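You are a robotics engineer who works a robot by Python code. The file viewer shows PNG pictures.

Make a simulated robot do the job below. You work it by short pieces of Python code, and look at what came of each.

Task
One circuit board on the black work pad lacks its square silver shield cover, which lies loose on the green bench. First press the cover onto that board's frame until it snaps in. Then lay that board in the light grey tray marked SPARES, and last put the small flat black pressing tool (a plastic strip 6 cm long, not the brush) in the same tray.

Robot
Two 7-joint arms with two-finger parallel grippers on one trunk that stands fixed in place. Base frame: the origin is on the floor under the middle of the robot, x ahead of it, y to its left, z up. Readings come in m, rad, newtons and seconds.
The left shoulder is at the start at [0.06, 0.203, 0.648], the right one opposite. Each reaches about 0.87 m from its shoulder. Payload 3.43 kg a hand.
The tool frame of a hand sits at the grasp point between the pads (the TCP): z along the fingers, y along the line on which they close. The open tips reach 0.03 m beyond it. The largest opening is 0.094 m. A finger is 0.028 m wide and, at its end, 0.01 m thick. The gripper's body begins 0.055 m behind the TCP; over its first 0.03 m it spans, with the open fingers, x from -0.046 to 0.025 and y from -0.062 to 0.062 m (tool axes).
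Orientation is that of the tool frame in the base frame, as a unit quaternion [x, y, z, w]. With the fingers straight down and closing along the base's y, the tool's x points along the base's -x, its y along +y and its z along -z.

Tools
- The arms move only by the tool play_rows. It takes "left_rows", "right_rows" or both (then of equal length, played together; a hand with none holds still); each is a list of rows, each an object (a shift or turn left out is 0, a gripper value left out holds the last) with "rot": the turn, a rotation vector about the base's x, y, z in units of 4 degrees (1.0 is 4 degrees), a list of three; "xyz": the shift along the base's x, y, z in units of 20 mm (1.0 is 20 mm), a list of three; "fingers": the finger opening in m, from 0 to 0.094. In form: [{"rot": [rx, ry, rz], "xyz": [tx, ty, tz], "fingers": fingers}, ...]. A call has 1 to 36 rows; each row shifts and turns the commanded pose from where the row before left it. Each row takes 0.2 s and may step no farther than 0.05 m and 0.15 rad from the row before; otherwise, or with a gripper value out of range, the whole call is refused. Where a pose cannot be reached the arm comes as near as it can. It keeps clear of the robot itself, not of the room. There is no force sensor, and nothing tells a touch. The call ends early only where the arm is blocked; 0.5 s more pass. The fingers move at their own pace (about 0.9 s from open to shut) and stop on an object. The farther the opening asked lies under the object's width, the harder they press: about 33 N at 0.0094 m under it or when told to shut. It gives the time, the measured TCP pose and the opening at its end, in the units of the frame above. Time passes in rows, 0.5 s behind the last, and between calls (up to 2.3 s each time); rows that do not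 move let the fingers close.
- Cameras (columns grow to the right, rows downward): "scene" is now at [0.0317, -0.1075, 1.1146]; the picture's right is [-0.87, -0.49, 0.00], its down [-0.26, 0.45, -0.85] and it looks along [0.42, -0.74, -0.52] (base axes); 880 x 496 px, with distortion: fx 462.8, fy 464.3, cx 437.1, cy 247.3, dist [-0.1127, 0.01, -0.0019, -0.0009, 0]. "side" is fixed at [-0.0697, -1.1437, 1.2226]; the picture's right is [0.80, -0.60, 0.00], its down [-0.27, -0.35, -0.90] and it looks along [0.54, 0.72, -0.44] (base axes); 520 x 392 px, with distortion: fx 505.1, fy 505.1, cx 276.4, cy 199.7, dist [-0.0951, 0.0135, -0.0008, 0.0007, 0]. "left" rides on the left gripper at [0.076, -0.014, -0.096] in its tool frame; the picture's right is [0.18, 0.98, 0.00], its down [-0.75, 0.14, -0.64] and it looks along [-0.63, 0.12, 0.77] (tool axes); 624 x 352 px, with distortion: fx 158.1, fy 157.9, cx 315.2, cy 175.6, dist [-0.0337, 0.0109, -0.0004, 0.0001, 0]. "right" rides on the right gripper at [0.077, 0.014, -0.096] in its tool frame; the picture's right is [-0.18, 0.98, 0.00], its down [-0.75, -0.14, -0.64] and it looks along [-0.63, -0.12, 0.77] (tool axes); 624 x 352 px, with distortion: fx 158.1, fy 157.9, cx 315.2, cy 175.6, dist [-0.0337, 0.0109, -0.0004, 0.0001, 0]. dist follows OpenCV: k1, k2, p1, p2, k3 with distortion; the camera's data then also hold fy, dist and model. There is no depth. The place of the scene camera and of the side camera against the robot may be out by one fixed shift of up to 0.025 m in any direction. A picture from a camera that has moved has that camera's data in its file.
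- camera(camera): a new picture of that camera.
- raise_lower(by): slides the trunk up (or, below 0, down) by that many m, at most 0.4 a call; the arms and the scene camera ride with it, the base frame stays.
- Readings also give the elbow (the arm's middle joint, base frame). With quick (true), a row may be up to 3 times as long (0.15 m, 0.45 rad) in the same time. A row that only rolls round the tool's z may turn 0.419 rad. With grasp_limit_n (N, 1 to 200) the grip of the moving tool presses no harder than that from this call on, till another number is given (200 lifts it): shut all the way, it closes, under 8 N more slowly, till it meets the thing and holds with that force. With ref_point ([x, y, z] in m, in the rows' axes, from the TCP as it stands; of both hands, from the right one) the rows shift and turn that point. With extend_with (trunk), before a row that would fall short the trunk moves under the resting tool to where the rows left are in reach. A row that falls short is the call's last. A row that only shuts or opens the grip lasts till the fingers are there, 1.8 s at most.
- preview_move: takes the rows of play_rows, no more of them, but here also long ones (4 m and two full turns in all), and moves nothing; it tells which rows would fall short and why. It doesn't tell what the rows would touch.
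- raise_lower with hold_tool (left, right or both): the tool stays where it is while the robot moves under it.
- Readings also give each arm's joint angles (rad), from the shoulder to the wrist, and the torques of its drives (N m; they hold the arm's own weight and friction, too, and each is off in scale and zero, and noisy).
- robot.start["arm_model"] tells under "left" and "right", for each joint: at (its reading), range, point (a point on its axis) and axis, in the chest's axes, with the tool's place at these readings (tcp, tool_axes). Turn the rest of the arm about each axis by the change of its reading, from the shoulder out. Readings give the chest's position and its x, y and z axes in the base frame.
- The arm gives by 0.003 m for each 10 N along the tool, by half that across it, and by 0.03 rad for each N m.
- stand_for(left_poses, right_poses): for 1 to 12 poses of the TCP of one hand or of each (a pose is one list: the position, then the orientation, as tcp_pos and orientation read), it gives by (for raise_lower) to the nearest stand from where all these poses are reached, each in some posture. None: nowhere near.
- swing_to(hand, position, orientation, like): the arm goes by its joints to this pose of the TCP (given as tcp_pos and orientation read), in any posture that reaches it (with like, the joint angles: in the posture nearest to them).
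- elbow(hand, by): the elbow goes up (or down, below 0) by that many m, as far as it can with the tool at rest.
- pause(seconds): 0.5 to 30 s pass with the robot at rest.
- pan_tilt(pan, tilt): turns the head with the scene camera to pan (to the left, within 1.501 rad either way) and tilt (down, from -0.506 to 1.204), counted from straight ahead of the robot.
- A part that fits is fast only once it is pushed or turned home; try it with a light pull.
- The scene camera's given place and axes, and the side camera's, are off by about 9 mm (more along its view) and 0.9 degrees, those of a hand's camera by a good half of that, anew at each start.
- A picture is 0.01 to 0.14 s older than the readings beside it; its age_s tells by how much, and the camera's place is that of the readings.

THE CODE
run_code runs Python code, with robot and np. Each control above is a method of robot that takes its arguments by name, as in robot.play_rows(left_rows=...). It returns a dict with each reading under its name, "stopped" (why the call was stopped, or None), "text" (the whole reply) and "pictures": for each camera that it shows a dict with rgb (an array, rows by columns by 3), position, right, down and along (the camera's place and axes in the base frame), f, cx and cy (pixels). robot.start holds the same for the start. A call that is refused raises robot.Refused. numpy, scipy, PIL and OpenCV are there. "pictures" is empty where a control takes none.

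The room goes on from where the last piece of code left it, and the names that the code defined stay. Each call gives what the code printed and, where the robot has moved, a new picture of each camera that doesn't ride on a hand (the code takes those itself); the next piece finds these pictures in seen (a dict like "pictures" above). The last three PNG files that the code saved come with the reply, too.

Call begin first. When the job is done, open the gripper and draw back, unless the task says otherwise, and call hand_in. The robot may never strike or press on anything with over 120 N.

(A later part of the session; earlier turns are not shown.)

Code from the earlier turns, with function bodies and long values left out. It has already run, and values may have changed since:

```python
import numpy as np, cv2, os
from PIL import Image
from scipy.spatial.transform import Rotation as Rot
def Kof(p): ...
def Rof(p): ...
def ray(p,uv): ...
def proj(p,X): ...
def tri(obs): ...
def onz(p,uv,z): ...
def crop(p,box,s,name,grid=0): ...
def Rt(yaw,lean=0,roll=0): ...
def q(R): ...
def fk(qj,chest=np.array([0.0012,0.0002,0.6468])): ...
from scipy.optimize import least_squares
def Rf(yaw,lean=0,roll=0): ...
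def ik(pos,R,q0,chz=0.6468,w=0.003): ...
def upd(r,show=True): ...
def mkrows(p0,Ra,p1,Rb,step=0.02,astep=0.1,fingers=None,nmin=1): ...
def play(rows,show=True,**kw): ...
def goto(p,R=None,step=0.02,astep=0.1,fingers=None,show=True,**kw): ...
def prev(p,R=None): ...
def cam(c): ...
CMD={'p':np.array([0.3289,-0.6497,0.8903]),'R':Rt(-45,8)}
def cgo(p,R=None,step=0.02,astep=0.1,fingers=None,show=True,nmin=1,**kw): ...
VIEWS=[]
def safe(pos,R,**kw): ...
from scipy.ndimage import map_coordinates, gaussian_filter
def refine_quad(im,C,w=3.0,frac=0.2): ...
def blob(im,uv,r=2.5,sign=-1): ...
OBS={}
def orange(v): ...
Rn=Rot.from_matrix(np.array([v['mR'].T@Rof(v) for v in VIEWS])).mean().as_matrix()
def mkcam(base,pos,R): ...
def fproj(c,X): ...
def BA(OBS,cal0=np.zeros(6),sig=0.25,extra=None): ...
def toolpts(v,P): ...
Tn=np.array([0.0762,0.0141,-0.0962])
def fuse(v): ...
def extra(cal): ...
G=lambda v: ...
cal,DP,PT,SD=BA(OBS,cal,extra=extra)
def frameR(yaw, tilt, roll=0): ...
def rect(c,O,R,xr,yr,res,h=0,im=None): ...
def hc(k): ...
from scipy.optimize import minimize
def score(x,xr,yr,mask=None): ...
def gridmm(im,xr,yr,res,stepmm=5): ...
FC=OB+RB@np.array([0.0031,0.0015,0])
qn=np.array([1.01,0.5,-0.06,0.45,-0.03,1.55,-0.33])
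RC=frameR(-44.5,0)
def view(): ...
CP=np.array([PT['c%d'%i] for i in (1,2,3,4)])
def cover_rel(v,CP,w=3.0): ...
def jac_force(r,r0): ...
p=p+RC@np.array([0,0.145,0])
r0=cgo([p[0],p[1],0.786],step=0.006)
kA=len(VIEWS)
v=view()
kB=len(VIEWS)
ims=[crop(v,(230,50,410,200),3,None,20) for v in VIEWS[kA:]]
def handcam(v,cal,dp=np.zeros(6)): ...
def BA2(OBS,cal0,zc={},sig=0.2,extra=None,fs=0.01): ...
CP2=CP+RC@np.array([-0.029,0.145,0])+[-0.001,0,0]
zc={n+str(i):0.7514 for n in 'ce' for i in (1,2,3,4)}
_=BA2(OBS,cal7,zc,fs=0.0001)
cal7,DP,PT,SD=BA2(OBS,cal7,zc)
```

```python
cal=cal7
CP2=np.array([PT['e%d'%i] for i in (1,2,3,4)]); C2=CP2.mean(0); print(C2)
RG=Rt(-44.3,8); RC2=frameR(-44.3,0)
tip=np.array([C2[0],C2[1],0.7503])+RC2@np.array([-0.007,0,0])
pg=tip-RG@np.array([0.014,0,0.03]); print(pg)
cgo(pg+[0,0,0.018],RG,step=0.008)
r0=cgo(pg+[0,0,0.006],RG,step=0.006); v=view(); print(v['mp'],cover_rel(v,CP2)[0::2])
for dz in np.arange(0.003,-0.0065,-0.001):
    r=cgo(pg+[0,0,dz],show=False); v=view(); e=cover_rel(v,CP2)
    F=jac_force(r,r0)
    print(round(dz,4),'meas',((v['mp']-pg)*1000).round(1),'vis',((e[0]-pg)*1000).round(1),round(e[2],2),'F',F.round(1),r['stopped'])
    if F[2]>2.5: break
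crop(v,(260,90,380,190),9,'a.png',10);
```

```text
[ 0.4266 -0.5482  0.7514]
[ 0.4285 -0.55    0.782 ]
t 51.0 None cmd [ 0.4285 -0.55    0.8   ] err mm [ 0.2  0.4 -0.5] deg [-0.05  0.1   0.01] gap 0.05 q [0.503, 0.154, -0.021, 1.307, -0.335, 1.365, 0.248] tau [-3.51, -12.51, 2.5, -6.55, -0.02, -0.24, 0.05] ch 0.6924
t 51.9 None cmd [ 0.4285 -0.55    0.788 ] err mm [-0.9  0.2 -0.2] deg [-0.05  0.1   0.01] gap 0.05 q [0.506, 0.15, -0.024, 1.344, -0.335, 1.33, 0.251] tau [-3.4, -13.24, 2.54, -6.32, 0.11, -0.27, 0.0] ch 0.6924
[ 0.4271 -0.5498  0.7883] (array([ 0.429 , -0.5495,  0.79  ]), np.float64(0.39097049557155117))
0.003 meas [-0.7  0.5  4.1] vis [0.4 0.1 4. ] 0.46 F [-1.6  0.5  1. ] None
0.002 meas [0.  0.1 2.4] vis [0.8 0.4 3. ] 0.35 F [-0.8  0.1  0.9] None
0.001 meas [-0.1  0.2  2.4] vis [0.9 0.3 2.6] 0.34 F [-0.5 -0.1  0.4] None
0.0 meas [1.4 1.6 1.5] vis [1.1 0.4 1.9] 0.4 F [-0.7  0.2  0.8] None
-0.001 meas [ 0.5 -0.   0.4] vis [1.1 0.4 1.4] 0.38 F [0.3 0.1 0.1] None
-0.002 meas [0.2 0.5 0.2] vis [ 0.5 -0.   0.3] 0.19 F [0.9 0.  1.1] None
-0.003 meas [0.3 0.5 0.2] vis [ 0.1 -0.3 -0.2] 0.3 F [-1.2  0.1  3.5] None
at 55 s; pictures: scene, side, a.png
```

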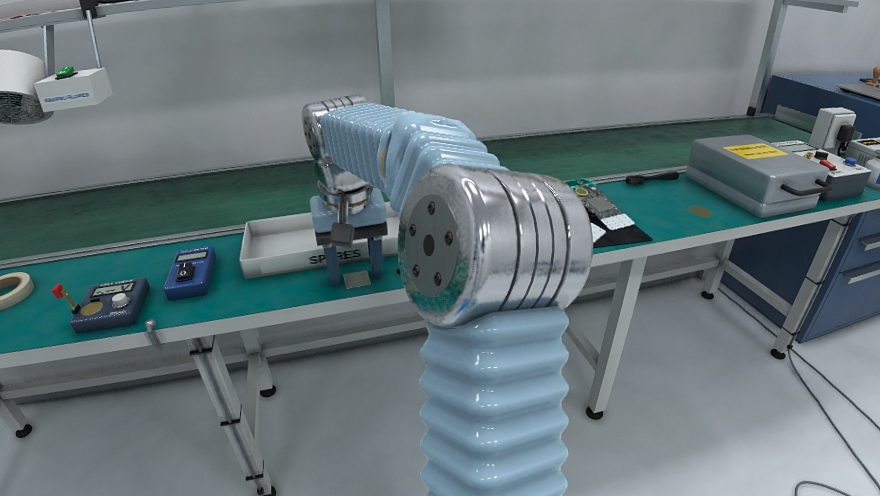

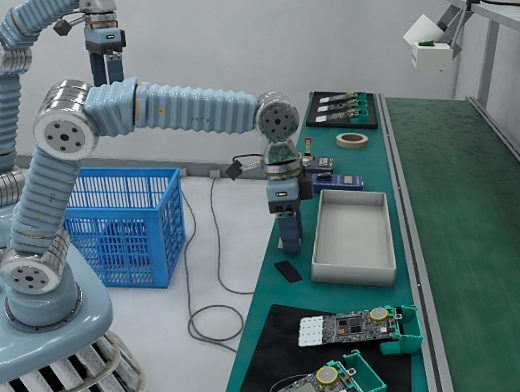

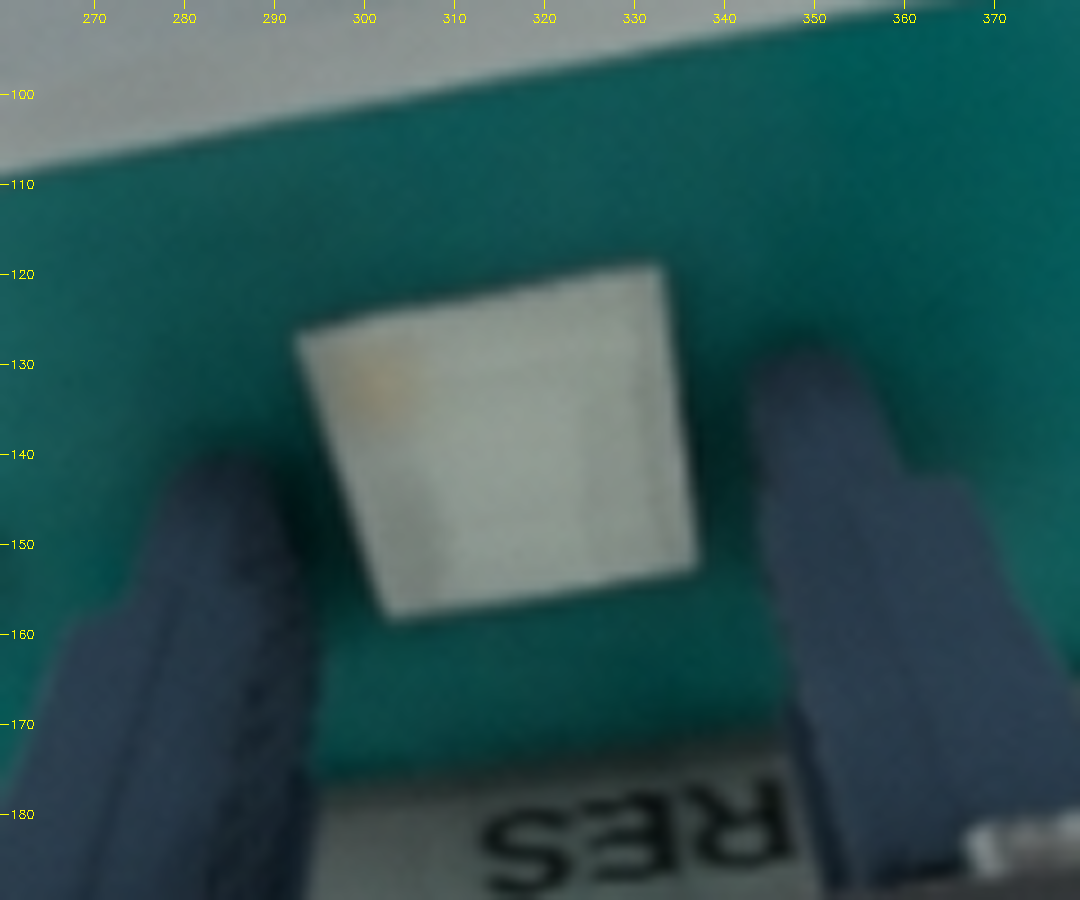

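```python
Cpre=cover_rel(v,CP2)[1]
cgo(pg+[0,0,-0.0018])
play([{'fingers':0.041}],grasp_limit_n=10)
play([{'fingers':0.024},{},{}],grasp_limit_n=10)
v=view(); C1_=refine_quad(v['rgb'][...,0].astype(float),Cpre); a=crop(v,(260,90,380,190),6,None,10)
cgo(pg+[0,0,0.004],nmin=3); cgo(pg+[0,0,0.025],nmin=4)
v=view(); C2_=refine_quad(v['rgb'][...,0].astype(float),Cpre); b=crop(v,(260,90,380,190),6,None,10)
print(Cpre,C1_,C2_,sep='\n')
Image.fromarray(np.hstack([a,b])).save('a.png')
crop(cam('side'),(250,200,340,270),10,'b.png',10);
```

```text
t 55.5 None cmd [ 0.4285 -0.55    0.7802] err mm [0.  0.7 1.7] deg [0.06 0.05 0.01] gap 0.0502 q [0.511, 0.154, -0.028, 1.363, -0.333, 1.309, 0.251] tau [-4.09, -12.1, 2.72, -6.6, -0.04, -0.21, 0.05] ch 0.6924
t 56.3 stop None p [ 0.4287 -0.5495  0.7818] z [ 0.0977 -0.0934 -0.9908] y [0.6963 0.7177 0.001 ] gap 0.041 
   q [0.511, 0.155, -0.028, 1.358, -0.332, 1.314, 0.25] tau [-3.36, -13.1, 2.55, -6.66, 0.09, -0.12, -0.01] chz 0.6924
t 57.5 stop None p [ 0.4288 -0.5489  0.782 ] z [ 0.0973 -0.0998 -0.9902] y [ 0.6971  0.717  -0.0037] gap 0.0357 
   q [0.508, 0.154, -0.028, 1.363, -0.337, 1.311, 0.253] tau [-3.6, -12.92, 2.61, -6.42, 0.01, -0.18, 0.05] chz 0.6924
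t 58.8 None cmd [ 0.4285 -0.55    0.786 ] err mm [-0.6  0.4  2.3] deg [-0.16  0.14  0.11] gap 0.0357 q [0.506, 0.154, -0.026, 1.344, -0.335, 1.33, 0.251] tau [-3.42, -13.24, 2.45, -6.27, 0.03, -0.24, 0.03] ch 0.6924
t 59.9 None cmd [ 0.4285 -0.55    0.807 ] err mm [-1.1  0.5  1.7] deg [-0.16  0.14  0.11] gap 0.0357 q [0.494, 0.154, -0.023, 1.281, -0.337, 1.395, 0.246] tau [-3.74, -12.84, 2.65, -6.54, -0.05, -0.15, 0.07] ch 0.6924
[[332.9567 118.6596]
 [337.2648 152.7817]
 [302.3793 158.5319]
 [292.0288 126.3635]]
[[332.882  118.416 ]
 [336.5276 152.8925]
 [303.4025 158.2492]
 [291.8728 126.3715]]
[[333.0905 116.7359]
 [334.2108 157.1003]
 [305.3409 161.8526]
 [292.5058 126.8688]]
at 60 s; pictures: scene, side, a.png, b.png
```

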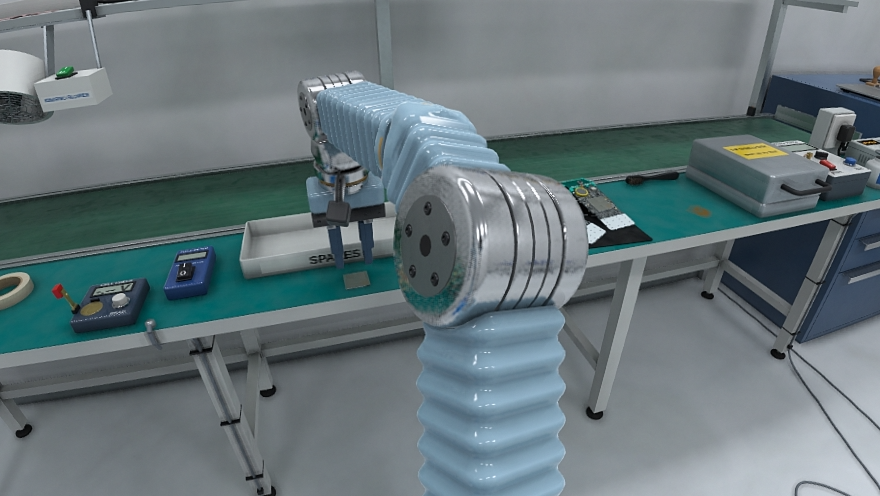

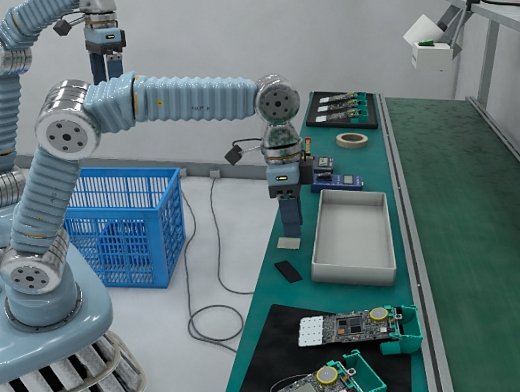

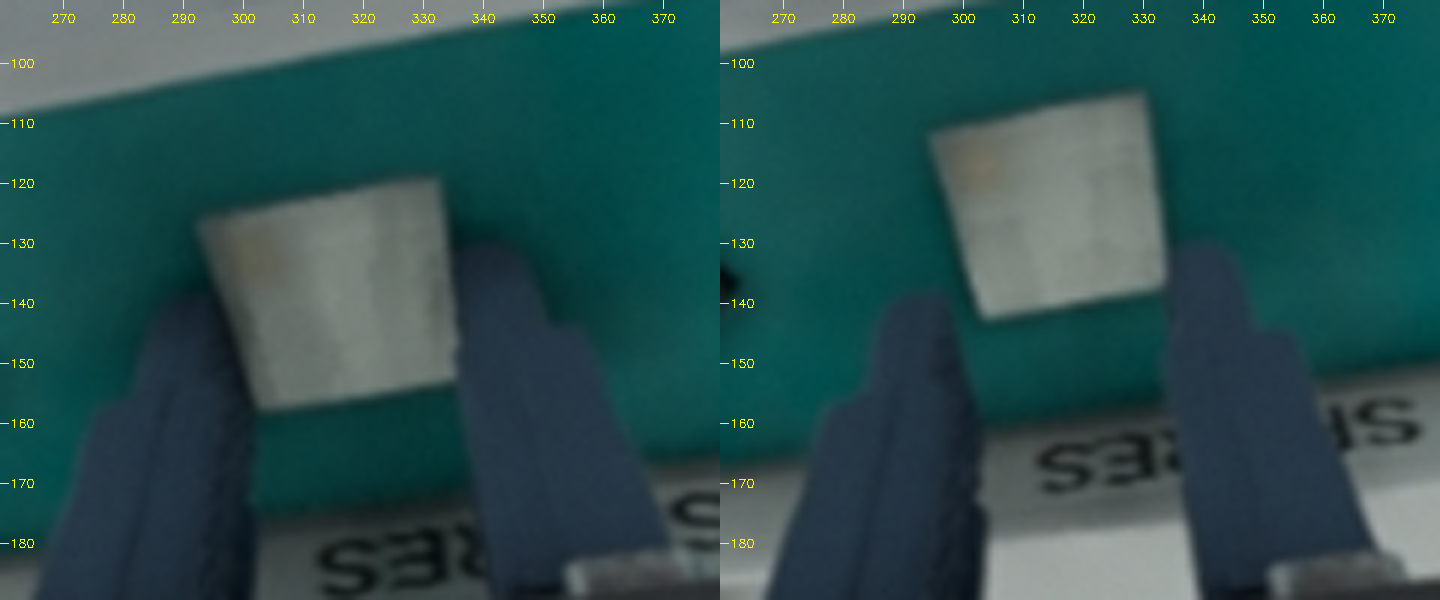

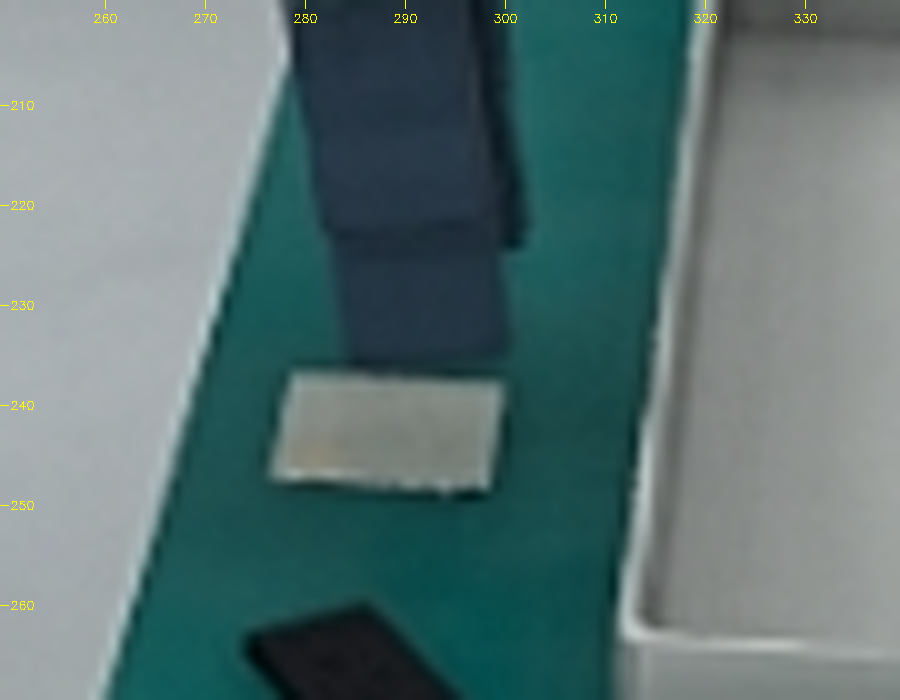

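```python
play([{'fingers':0.050}])
def fitboard(ks,O,yaw=-43,x0=(0,12.5,-1)):
    cs=[hc(k) for k in ks]; gs=[G(VIEWS[k]).astype(np.float32) for k in ks]
    def score(x):
        R=frameR(yaw,x[1],x[2]); A=[]
        for c,g in zip(cs,gs):
            a=rect(c,O,R,(-0.04,0.028),(-0.023,0.023),0.0005,x[0]/1000,g); a=gaussian_filter(a,1)-gaussian_filter(a,6)
            a=a.ravel();a=a-a.mean();A.append(a/np.linalg.norm(a))
        A=np.array(A);C=A@A.T;return -(C.sum()-len(A))/(len(A)*(len(A)-1))
    x0=np.array(x0,float)
    s_=minimize(score,x0,method='Nelder-Mead',options=dict(initial_simplex=[x0,x0+[1,0,0],x0+[0,2,0],x0+[0,0,2]]));print(s_.x,s_.fun)
    R=frameR(yaw,s_.x[1],s_.x[2]);return O+R[:,2]*s_.x[0]/1000,R
OB,RB=fitboard([2,3,4,5,6],FC+[-0.001,0.0007,0.002]); print(OB)
xr,yr=(-0.15,0.13),(-0.10,0.08)
ims=[gridmm(np.clip(rect(hc(k),OB,RB,xr,yr,0.0003)*1.5,0,255).astype(np.uint8),xr,yr,0.0003,10) for k in (4,5)]
RH=frameR(-43,0)
ims+=[gridmm(np.clip(rect(hc(k),OB*[1,1,0]+[0,0,0.7525],RH,xr,yr,0.0003)*1.5,0,255).astype(np.uint8),xr,yr,0.0003,10) for k in (2,6)]
Image.fromarray(np.vstack([np.hstack(ims[:2]),np.hstack(ims[2:])])).save('a.png')
crop(cam('side'),(280,285,440,392),9,'b.png',10);
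```

```text
t 60.9 stop None p [ 0.4292 -0.5503  0.8096] z [ 0.0944 -0.0965 -0.9908] y [ 0.6971  0.717  -0.0034] gap 0.05 
   q [0.494, 0.157, -0.023, 1.274, -0.335, 1.4, 0.243] tau [-3.74, -13.05, 2.59, -6.31, -0.03, -0.16, 0.06] chz 0.6924
[ 0.1324 12.3205 -0.9197] -0.8816088438034058
[ 0.3361 -0.7891  0.7688]
at 61 s; pictures: scene, side, a.png, b.png
```

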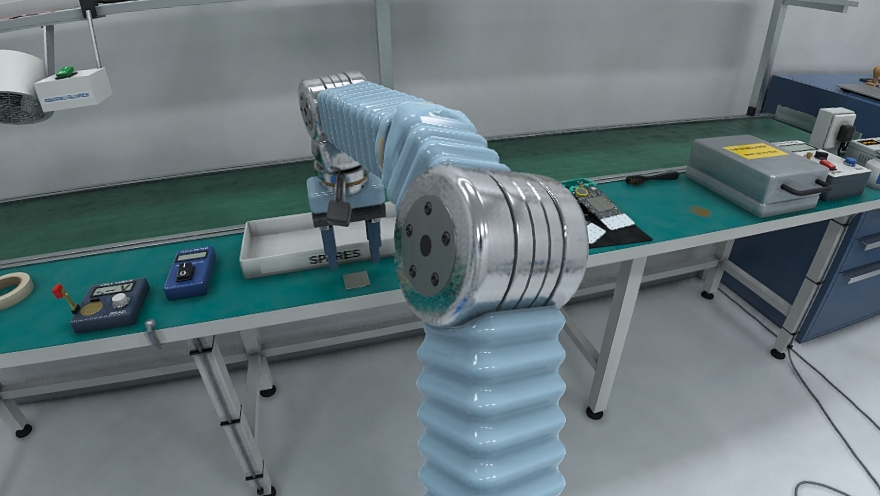

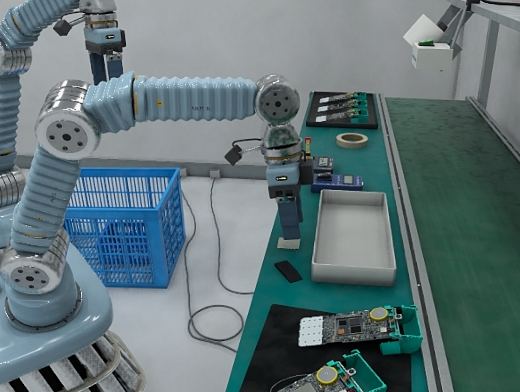

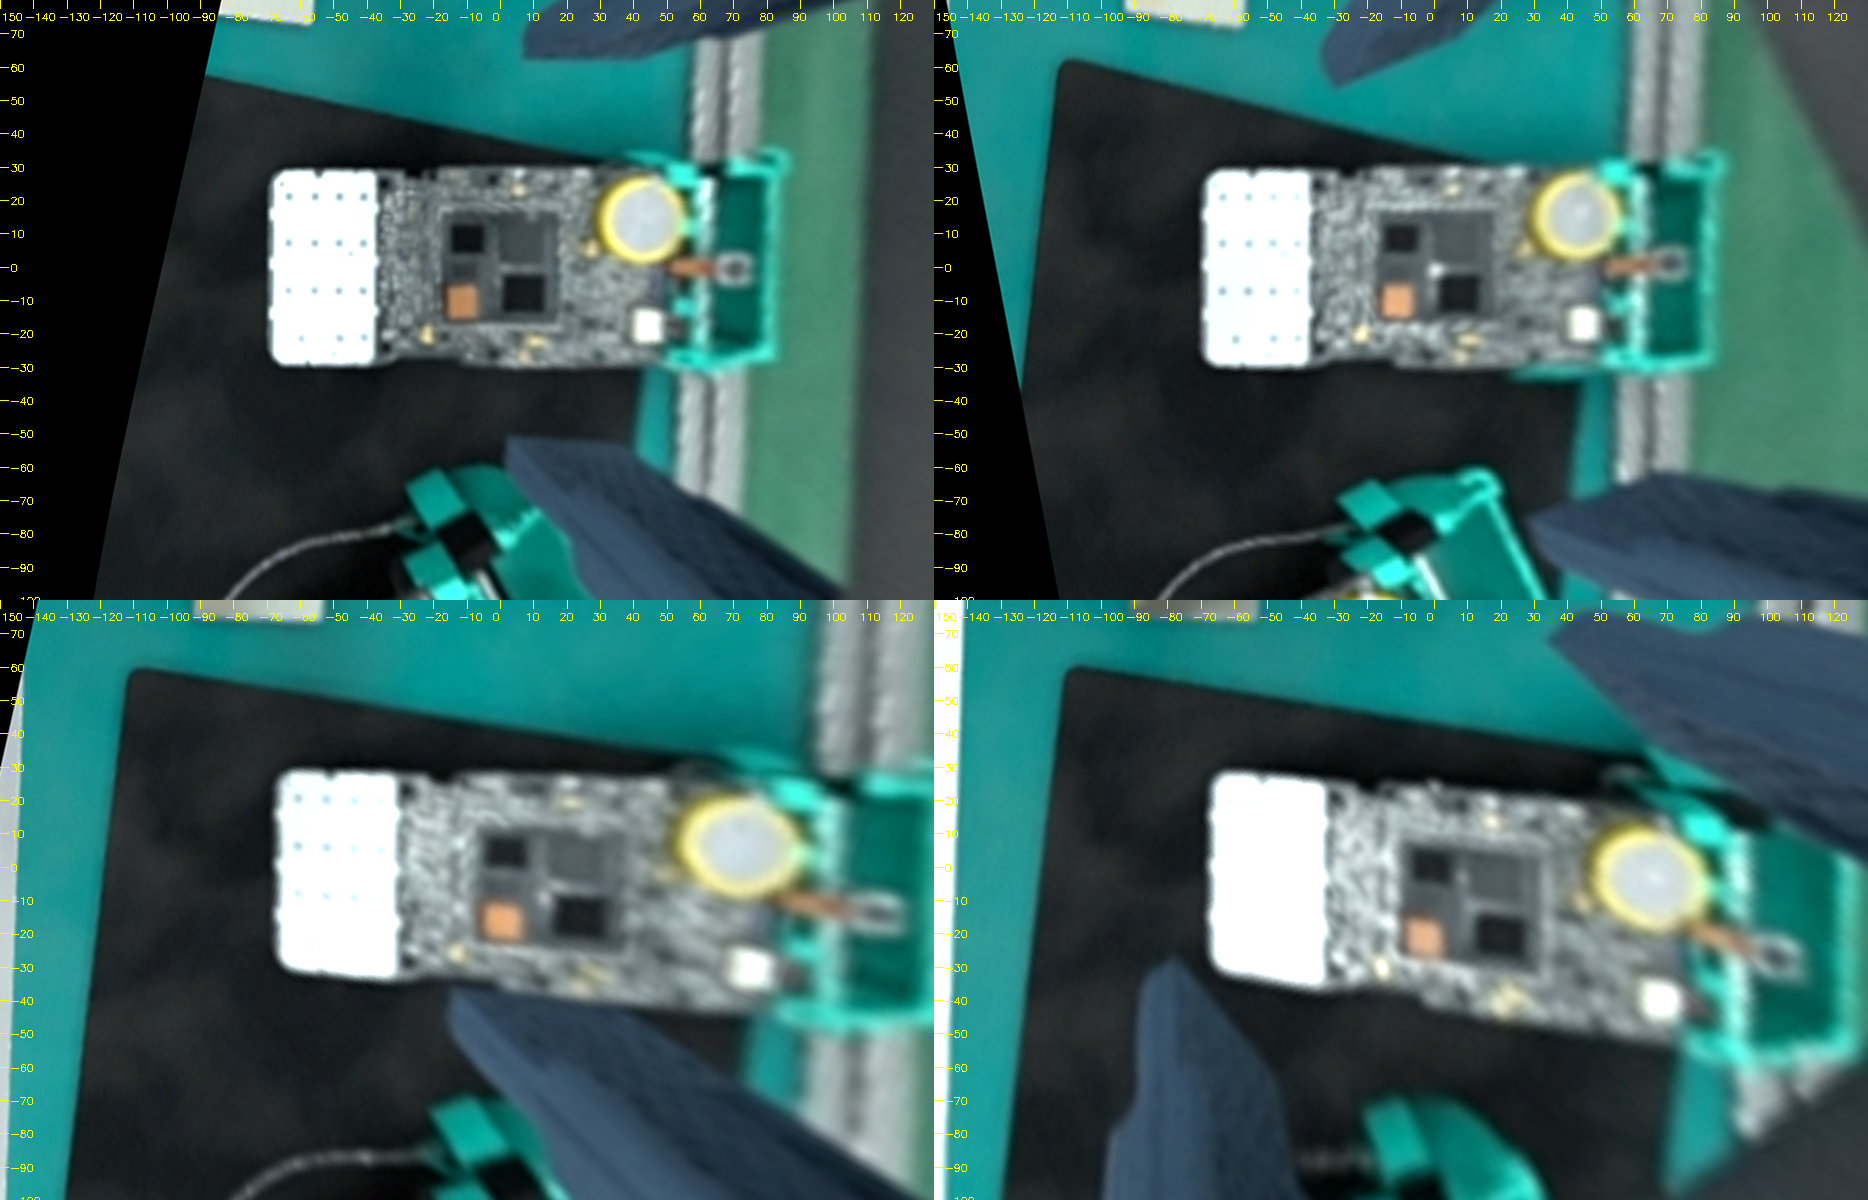

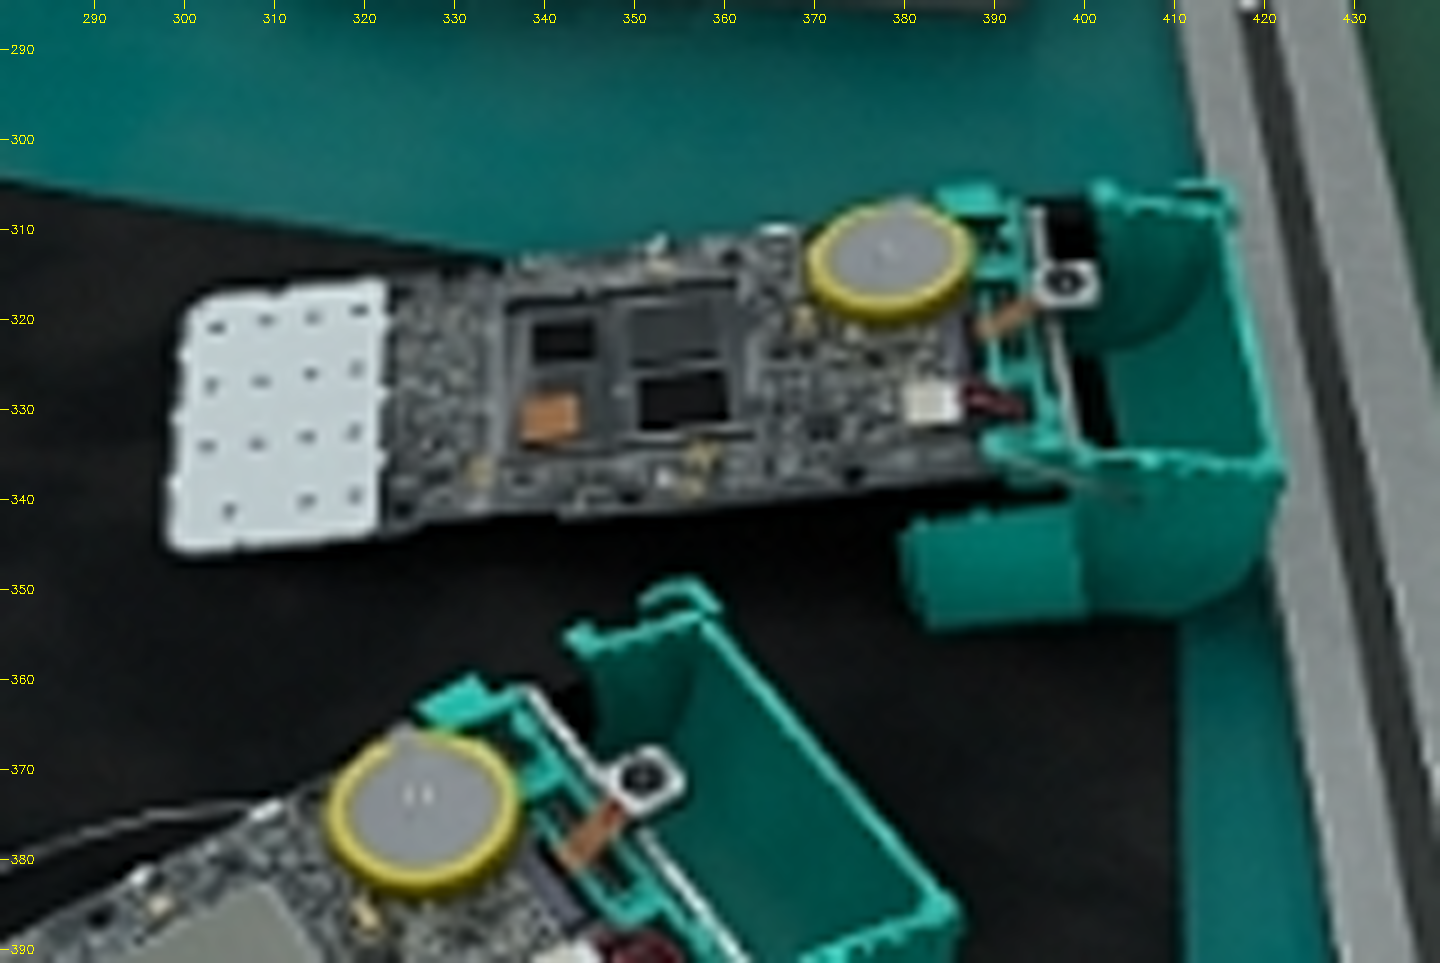

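```python
RBG=RB@Rt(0,11)
tipc=OB+RB@np.array([0.015,0,-0.011])
pb=tipc-RBG@np.array([0,0,0.03]); print(pb, 'lowest tip',(pb+RBG@np.array([0.014,0,0.03]))[2])
hov=pb-RBG[:,2]*0.035
for P in (pb,hov):
    x,e,er=ik(P,RBG,qn,0.692,w=0.0003); print(P,x.round(2),e)
cgo([0.42,-0.56,0.86],step=0.02,fingers=0.072)
safe([0.33,-0.74,0.86],RBG,step=0.025)
safe(hov,RBG,step=0.015)
v=view()
crop(v,(230,50,410,200),6,'a.png',10);
crop(cam('side'),(280,255,440,392),7,'b.png',10);
```

```text
[ 0.34   -0.7924  0.7888] lowest tip 0.7557223454716587
[ 0.34   -0.7924  0.7888] [ 1.04  0.45 -0.06  0.72 -0.    1.27 -0.38] 4.818239397921503e-07
[ 0.3303 -0.7825  0.8209] [ 1.04  0.42 -0.06  0.68 -0.    1.35 -0.38] 4.439439934858498e-07
t 62.0 None cmd [ 0.42 -0.56  0.86] err mm [-0.2  0.3  3.6] deg [-0.42  0.12  0.09] gap 0.0723 q [0.483, 0.182, -0.024, 1.065, -0.337, 1.574, 0.192] tau [-4.07, -13.29, 2.53, -5.92, -0.07, -0.09, 0.09] ch 0.6924
t 64.2 None cmd [ 0.33 -0.74  0.86] err mm [ 0.5 -0.6  2.6] deg [-0.23 -0.02  0.18] gap 0.0723 q [0.892, 0.265, -0.162, 0.822, -0.016, 1.358, -0.34] tau [-2.53, -16.08, 0.92, -6.22, 0.17, -0.54, 0.01] ch 0.6924
t 65.4 None cmd [ 0.3303 -0.7825  0.8209] err mm [0.  1.5 1.1] deg [-0.12  0.2   0.1 ] gap 0.0723 q [0.977, 0.4, -0.164, 0.707, 0.052, 1.339, -0.403] tau [-3.11, -18.39, 0.63, -6.48, 0.09, -0.55, 0.07] ch 0.6925
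at 65 s; pictures: scene, side, a.png, b.png
```

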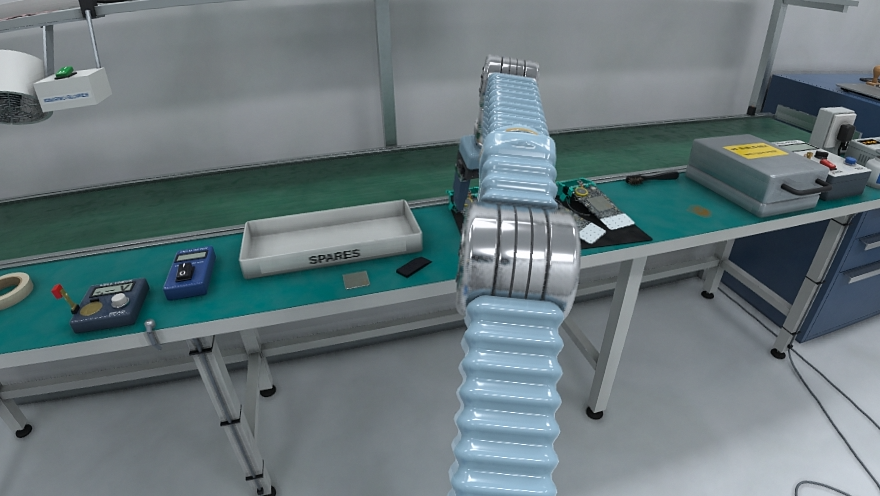

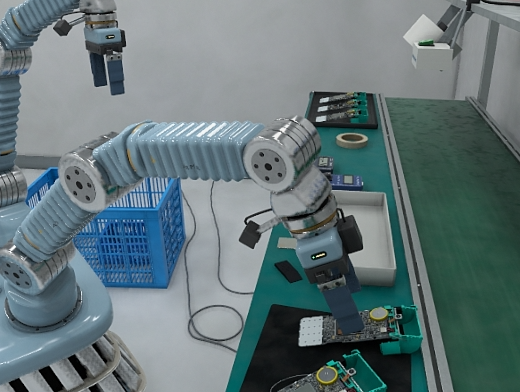

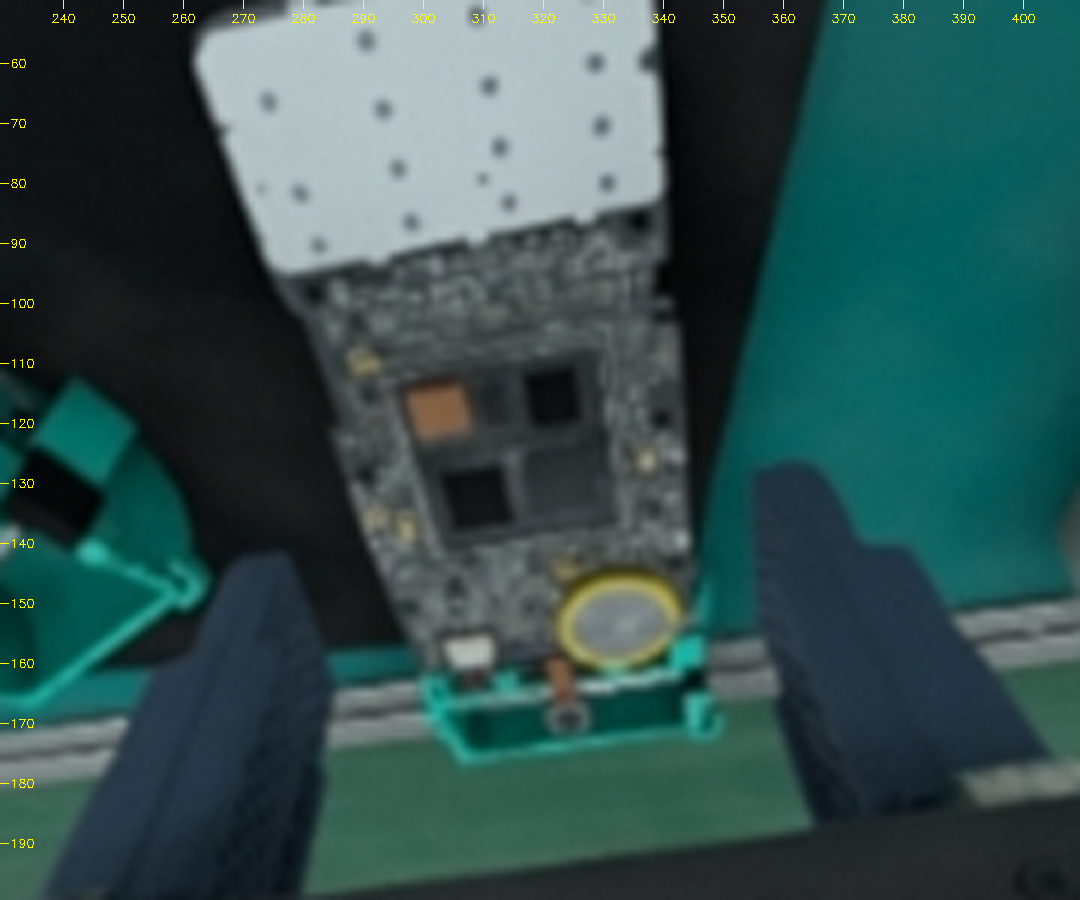

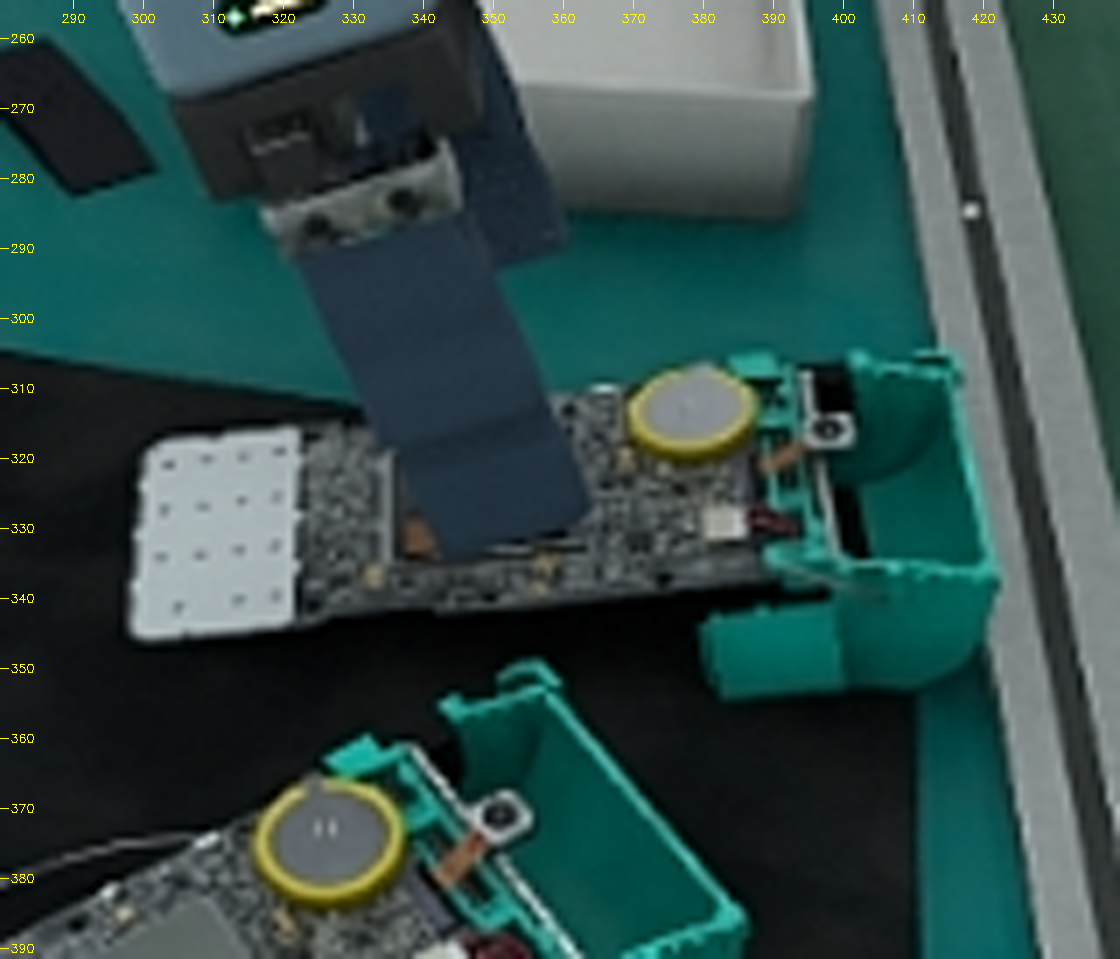

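```python
kH=len(VIEWS)-1
r0=cgo(pb-RBG[:,2]*0.016,step=0.007); view()
r=cgo(pb-RBG[:,2]*0.007,step=0.004); print(jac_force(r,r0)); view()
r=cgo(pb+[0,0,-0.0005],step=0.004); print(jac_force(r,r0)); v=view()
crop(v,(230,50,410,200),6,'a.png',10);
crop(cam('side'),(280,255,440,392),7,'b.png',10);
```

```text
t 66.4 None cmd [ 0.3356 -0.7879  0.8035] err mm [1.  1.1 2. ] deg [-0.18  0.11  0.21] gap 0.0723 q [0.976, 0.412, -0.164, 0.737, 0.054, 1.293, -0.403] tau [-2.37, -17.52, 0.85, -6.42, 0.3, -0.56, 0.0] ch 0.6924
t 67.3 None cmd [ 0.3381 -0.7904  0.7952] err mm [0.1 1.6 1.9] deg [-0.18  0.11  0.21] gap 0.0723 q [0.979, 0.422, -0.164, 0.742, 0.056, 1.278, -0.405] tau [-2.87, -17.96, 0.83, -6.59, 0.22, -0.54, 0.03] ch 0.6924
[-0.1301 -0.6215 -0.6934]
t 68.1 None cmd [ 0.34   -0.7924  0.7883] err mm [0.2 2.7 0.7] deg [-0.18  0.11  0.21] gap 0.0723 q [0.979, 0.428, -0.164, 0.756, 0.058, 1.258, -0.407] tau [-2.87, -18.43, 0.91, -6.52, 0.19, -0.51, 0.04] ch 0.6924
[ 0.3459 -1.495  -1.1694]
at 68 s; pictures: scene, side, a.png, b.png
```

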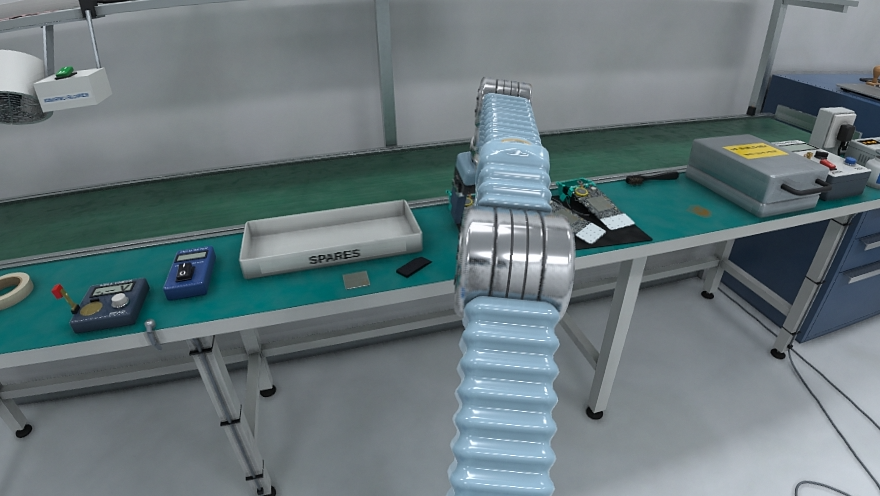

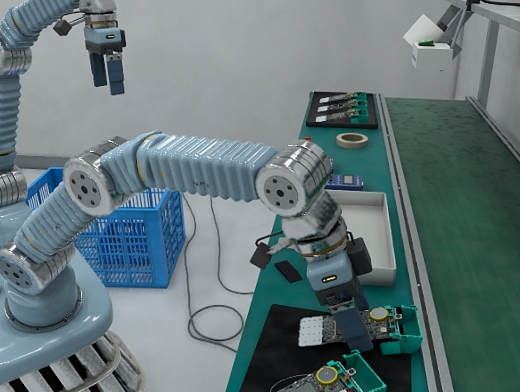

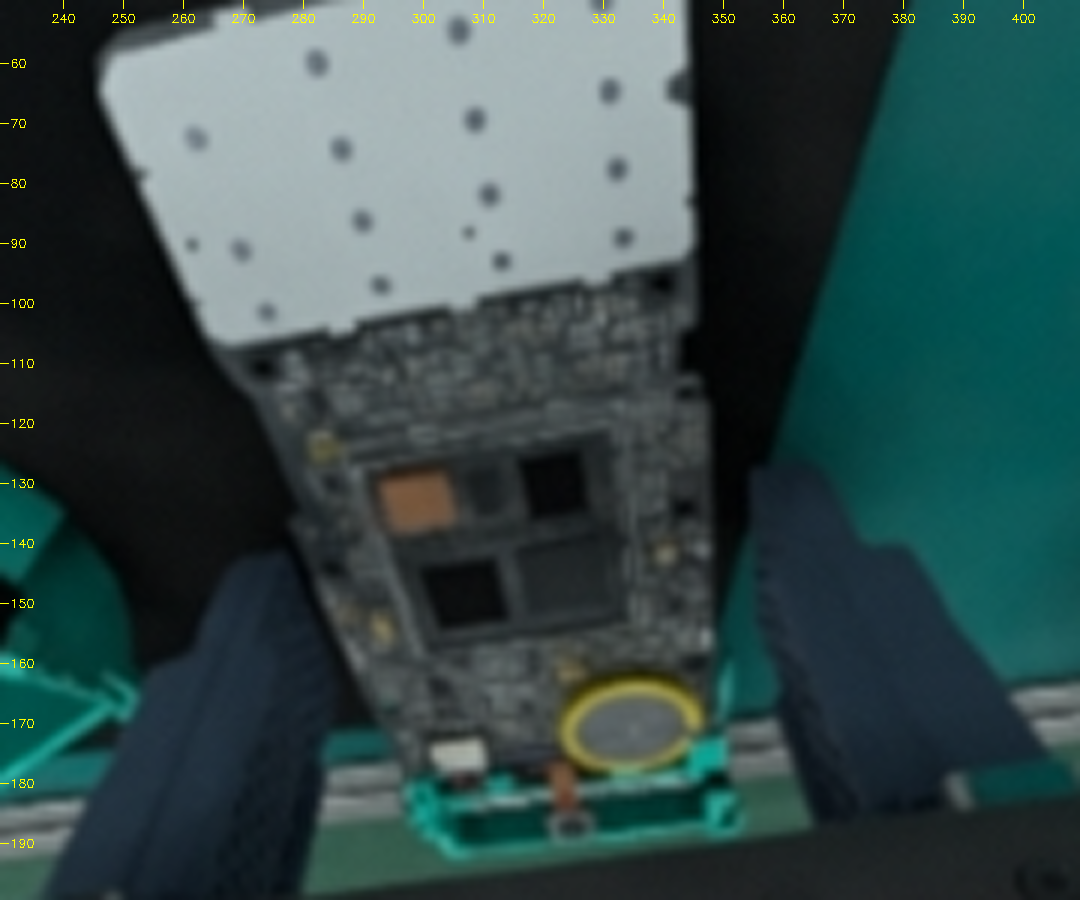

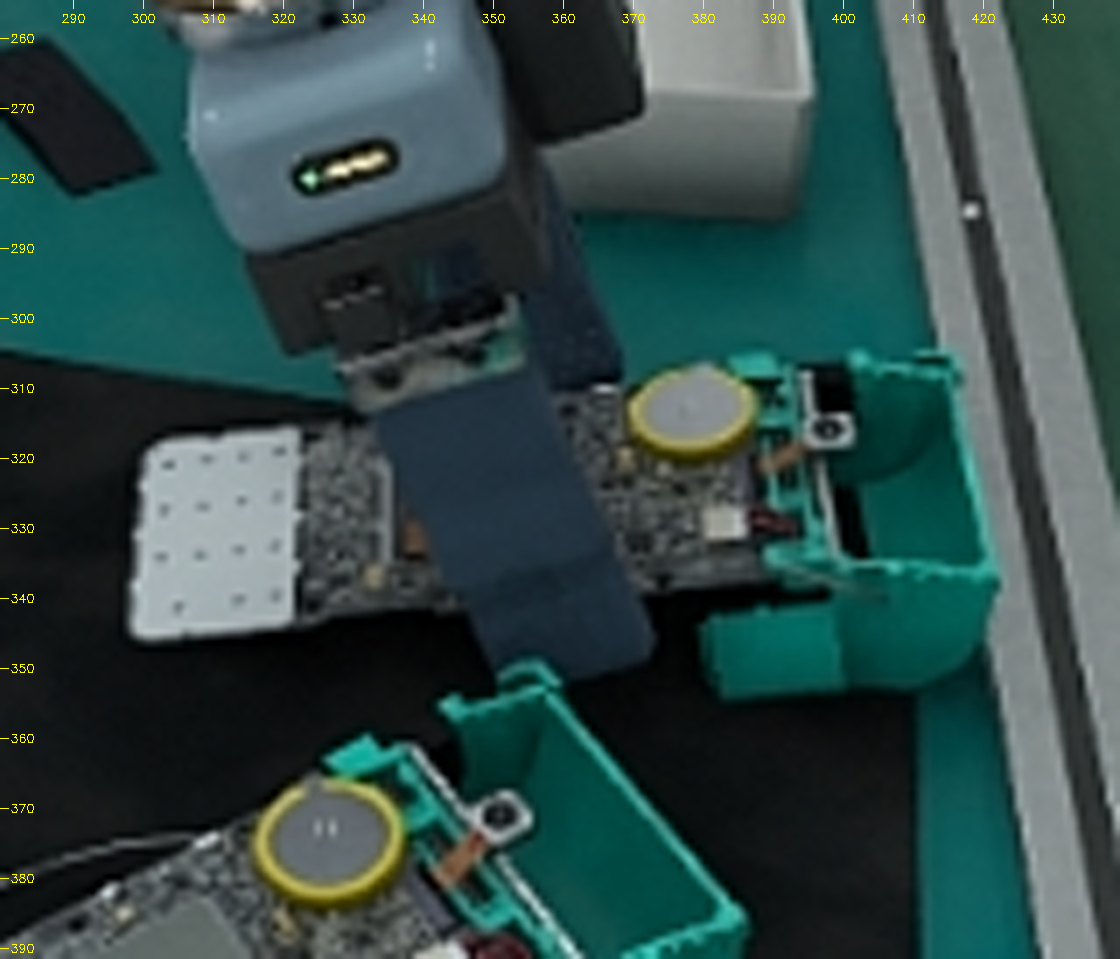

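```python
kD=len(VIEWS)-1
pb2=CMD['p']+RB@np.array([0,-0.0017,0])
cgo(pb2)
play([{'fingers':0.064}],grasp_limit_n=20)
play([{'fingers':0.045},{},{}],grasp_limit_n=20)
v=view(); a=crop(v,(230,30,410,200),4.5,None,10)
r=cgo(pb2+[0,0,0.006],nmin=4); print(jac_force(r,r0))
v=view(); b=crop(v,(230,30,410,200),4.5,None,10)
Image.fromarray(np.hstack([a,b])).save('a.png')
crop(cam('side'),(280,255,440,392),7,'b.png',10);
```

```text
t 69.2 None cmd [ 0.3389 -0.7936  0.7883] err mm [-0.6 -0.3  1.6] deg [-0.18  0.11  0.21] gap 0.0723 q [0.99, 0.438, -0.162, 0.74, 0.063, 1.265, -0.412] tau [-2.6, -18.1, 0.98, -7.07, 0.29, -0.42, 0.02] ch 0.6924
t 70.0 stop None p [ 0.3385 -0.7937  0.7896] z [ 0.2741 -0.2829 -0.9192] y [ 0.685   0.7282 -0.0198] gap 0.0654 
   q [0.988, 0.44, -0.162, 0.737, 0.063, 1.269, -0.412] tau [-2.91, -18.81, 0.73, -6.49, 0.22, -0.52, 0.02] chz 0.6924
t 71.4 stop None p [ 0.3381 -0.7937  0.7901] z [ 0.2733 -0.2799 -0.9203] y [ 0.683   0.7302 -0.0193] gap 0.0597 
   q [0.988, 0.443, -0.164, 0.728, 0.061, 1.278, -0.41] tau [-3.1, -18.42, 0.9, -6.77, 0.23, -0.47, 0.04] chz 0.6924
t 72.5 None cmd [ 0.3389 -0.7936  0.7943] err mm [-0.2  0.9  1. ] deg [-0.38  0.16  0.03] gap 0.0592 q [0.984, 0.438, -0.164, 0.723, 0.058, 1.281, -0.408] tau [-3.21, -18.86, 0.78, -7.09, 0.21, -0.5, 0.06] ch 0.6924
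[ 0.0132 -1.2134 -2.081 ]
at 72 s; pictures: scene, side, a.png, b.png
```

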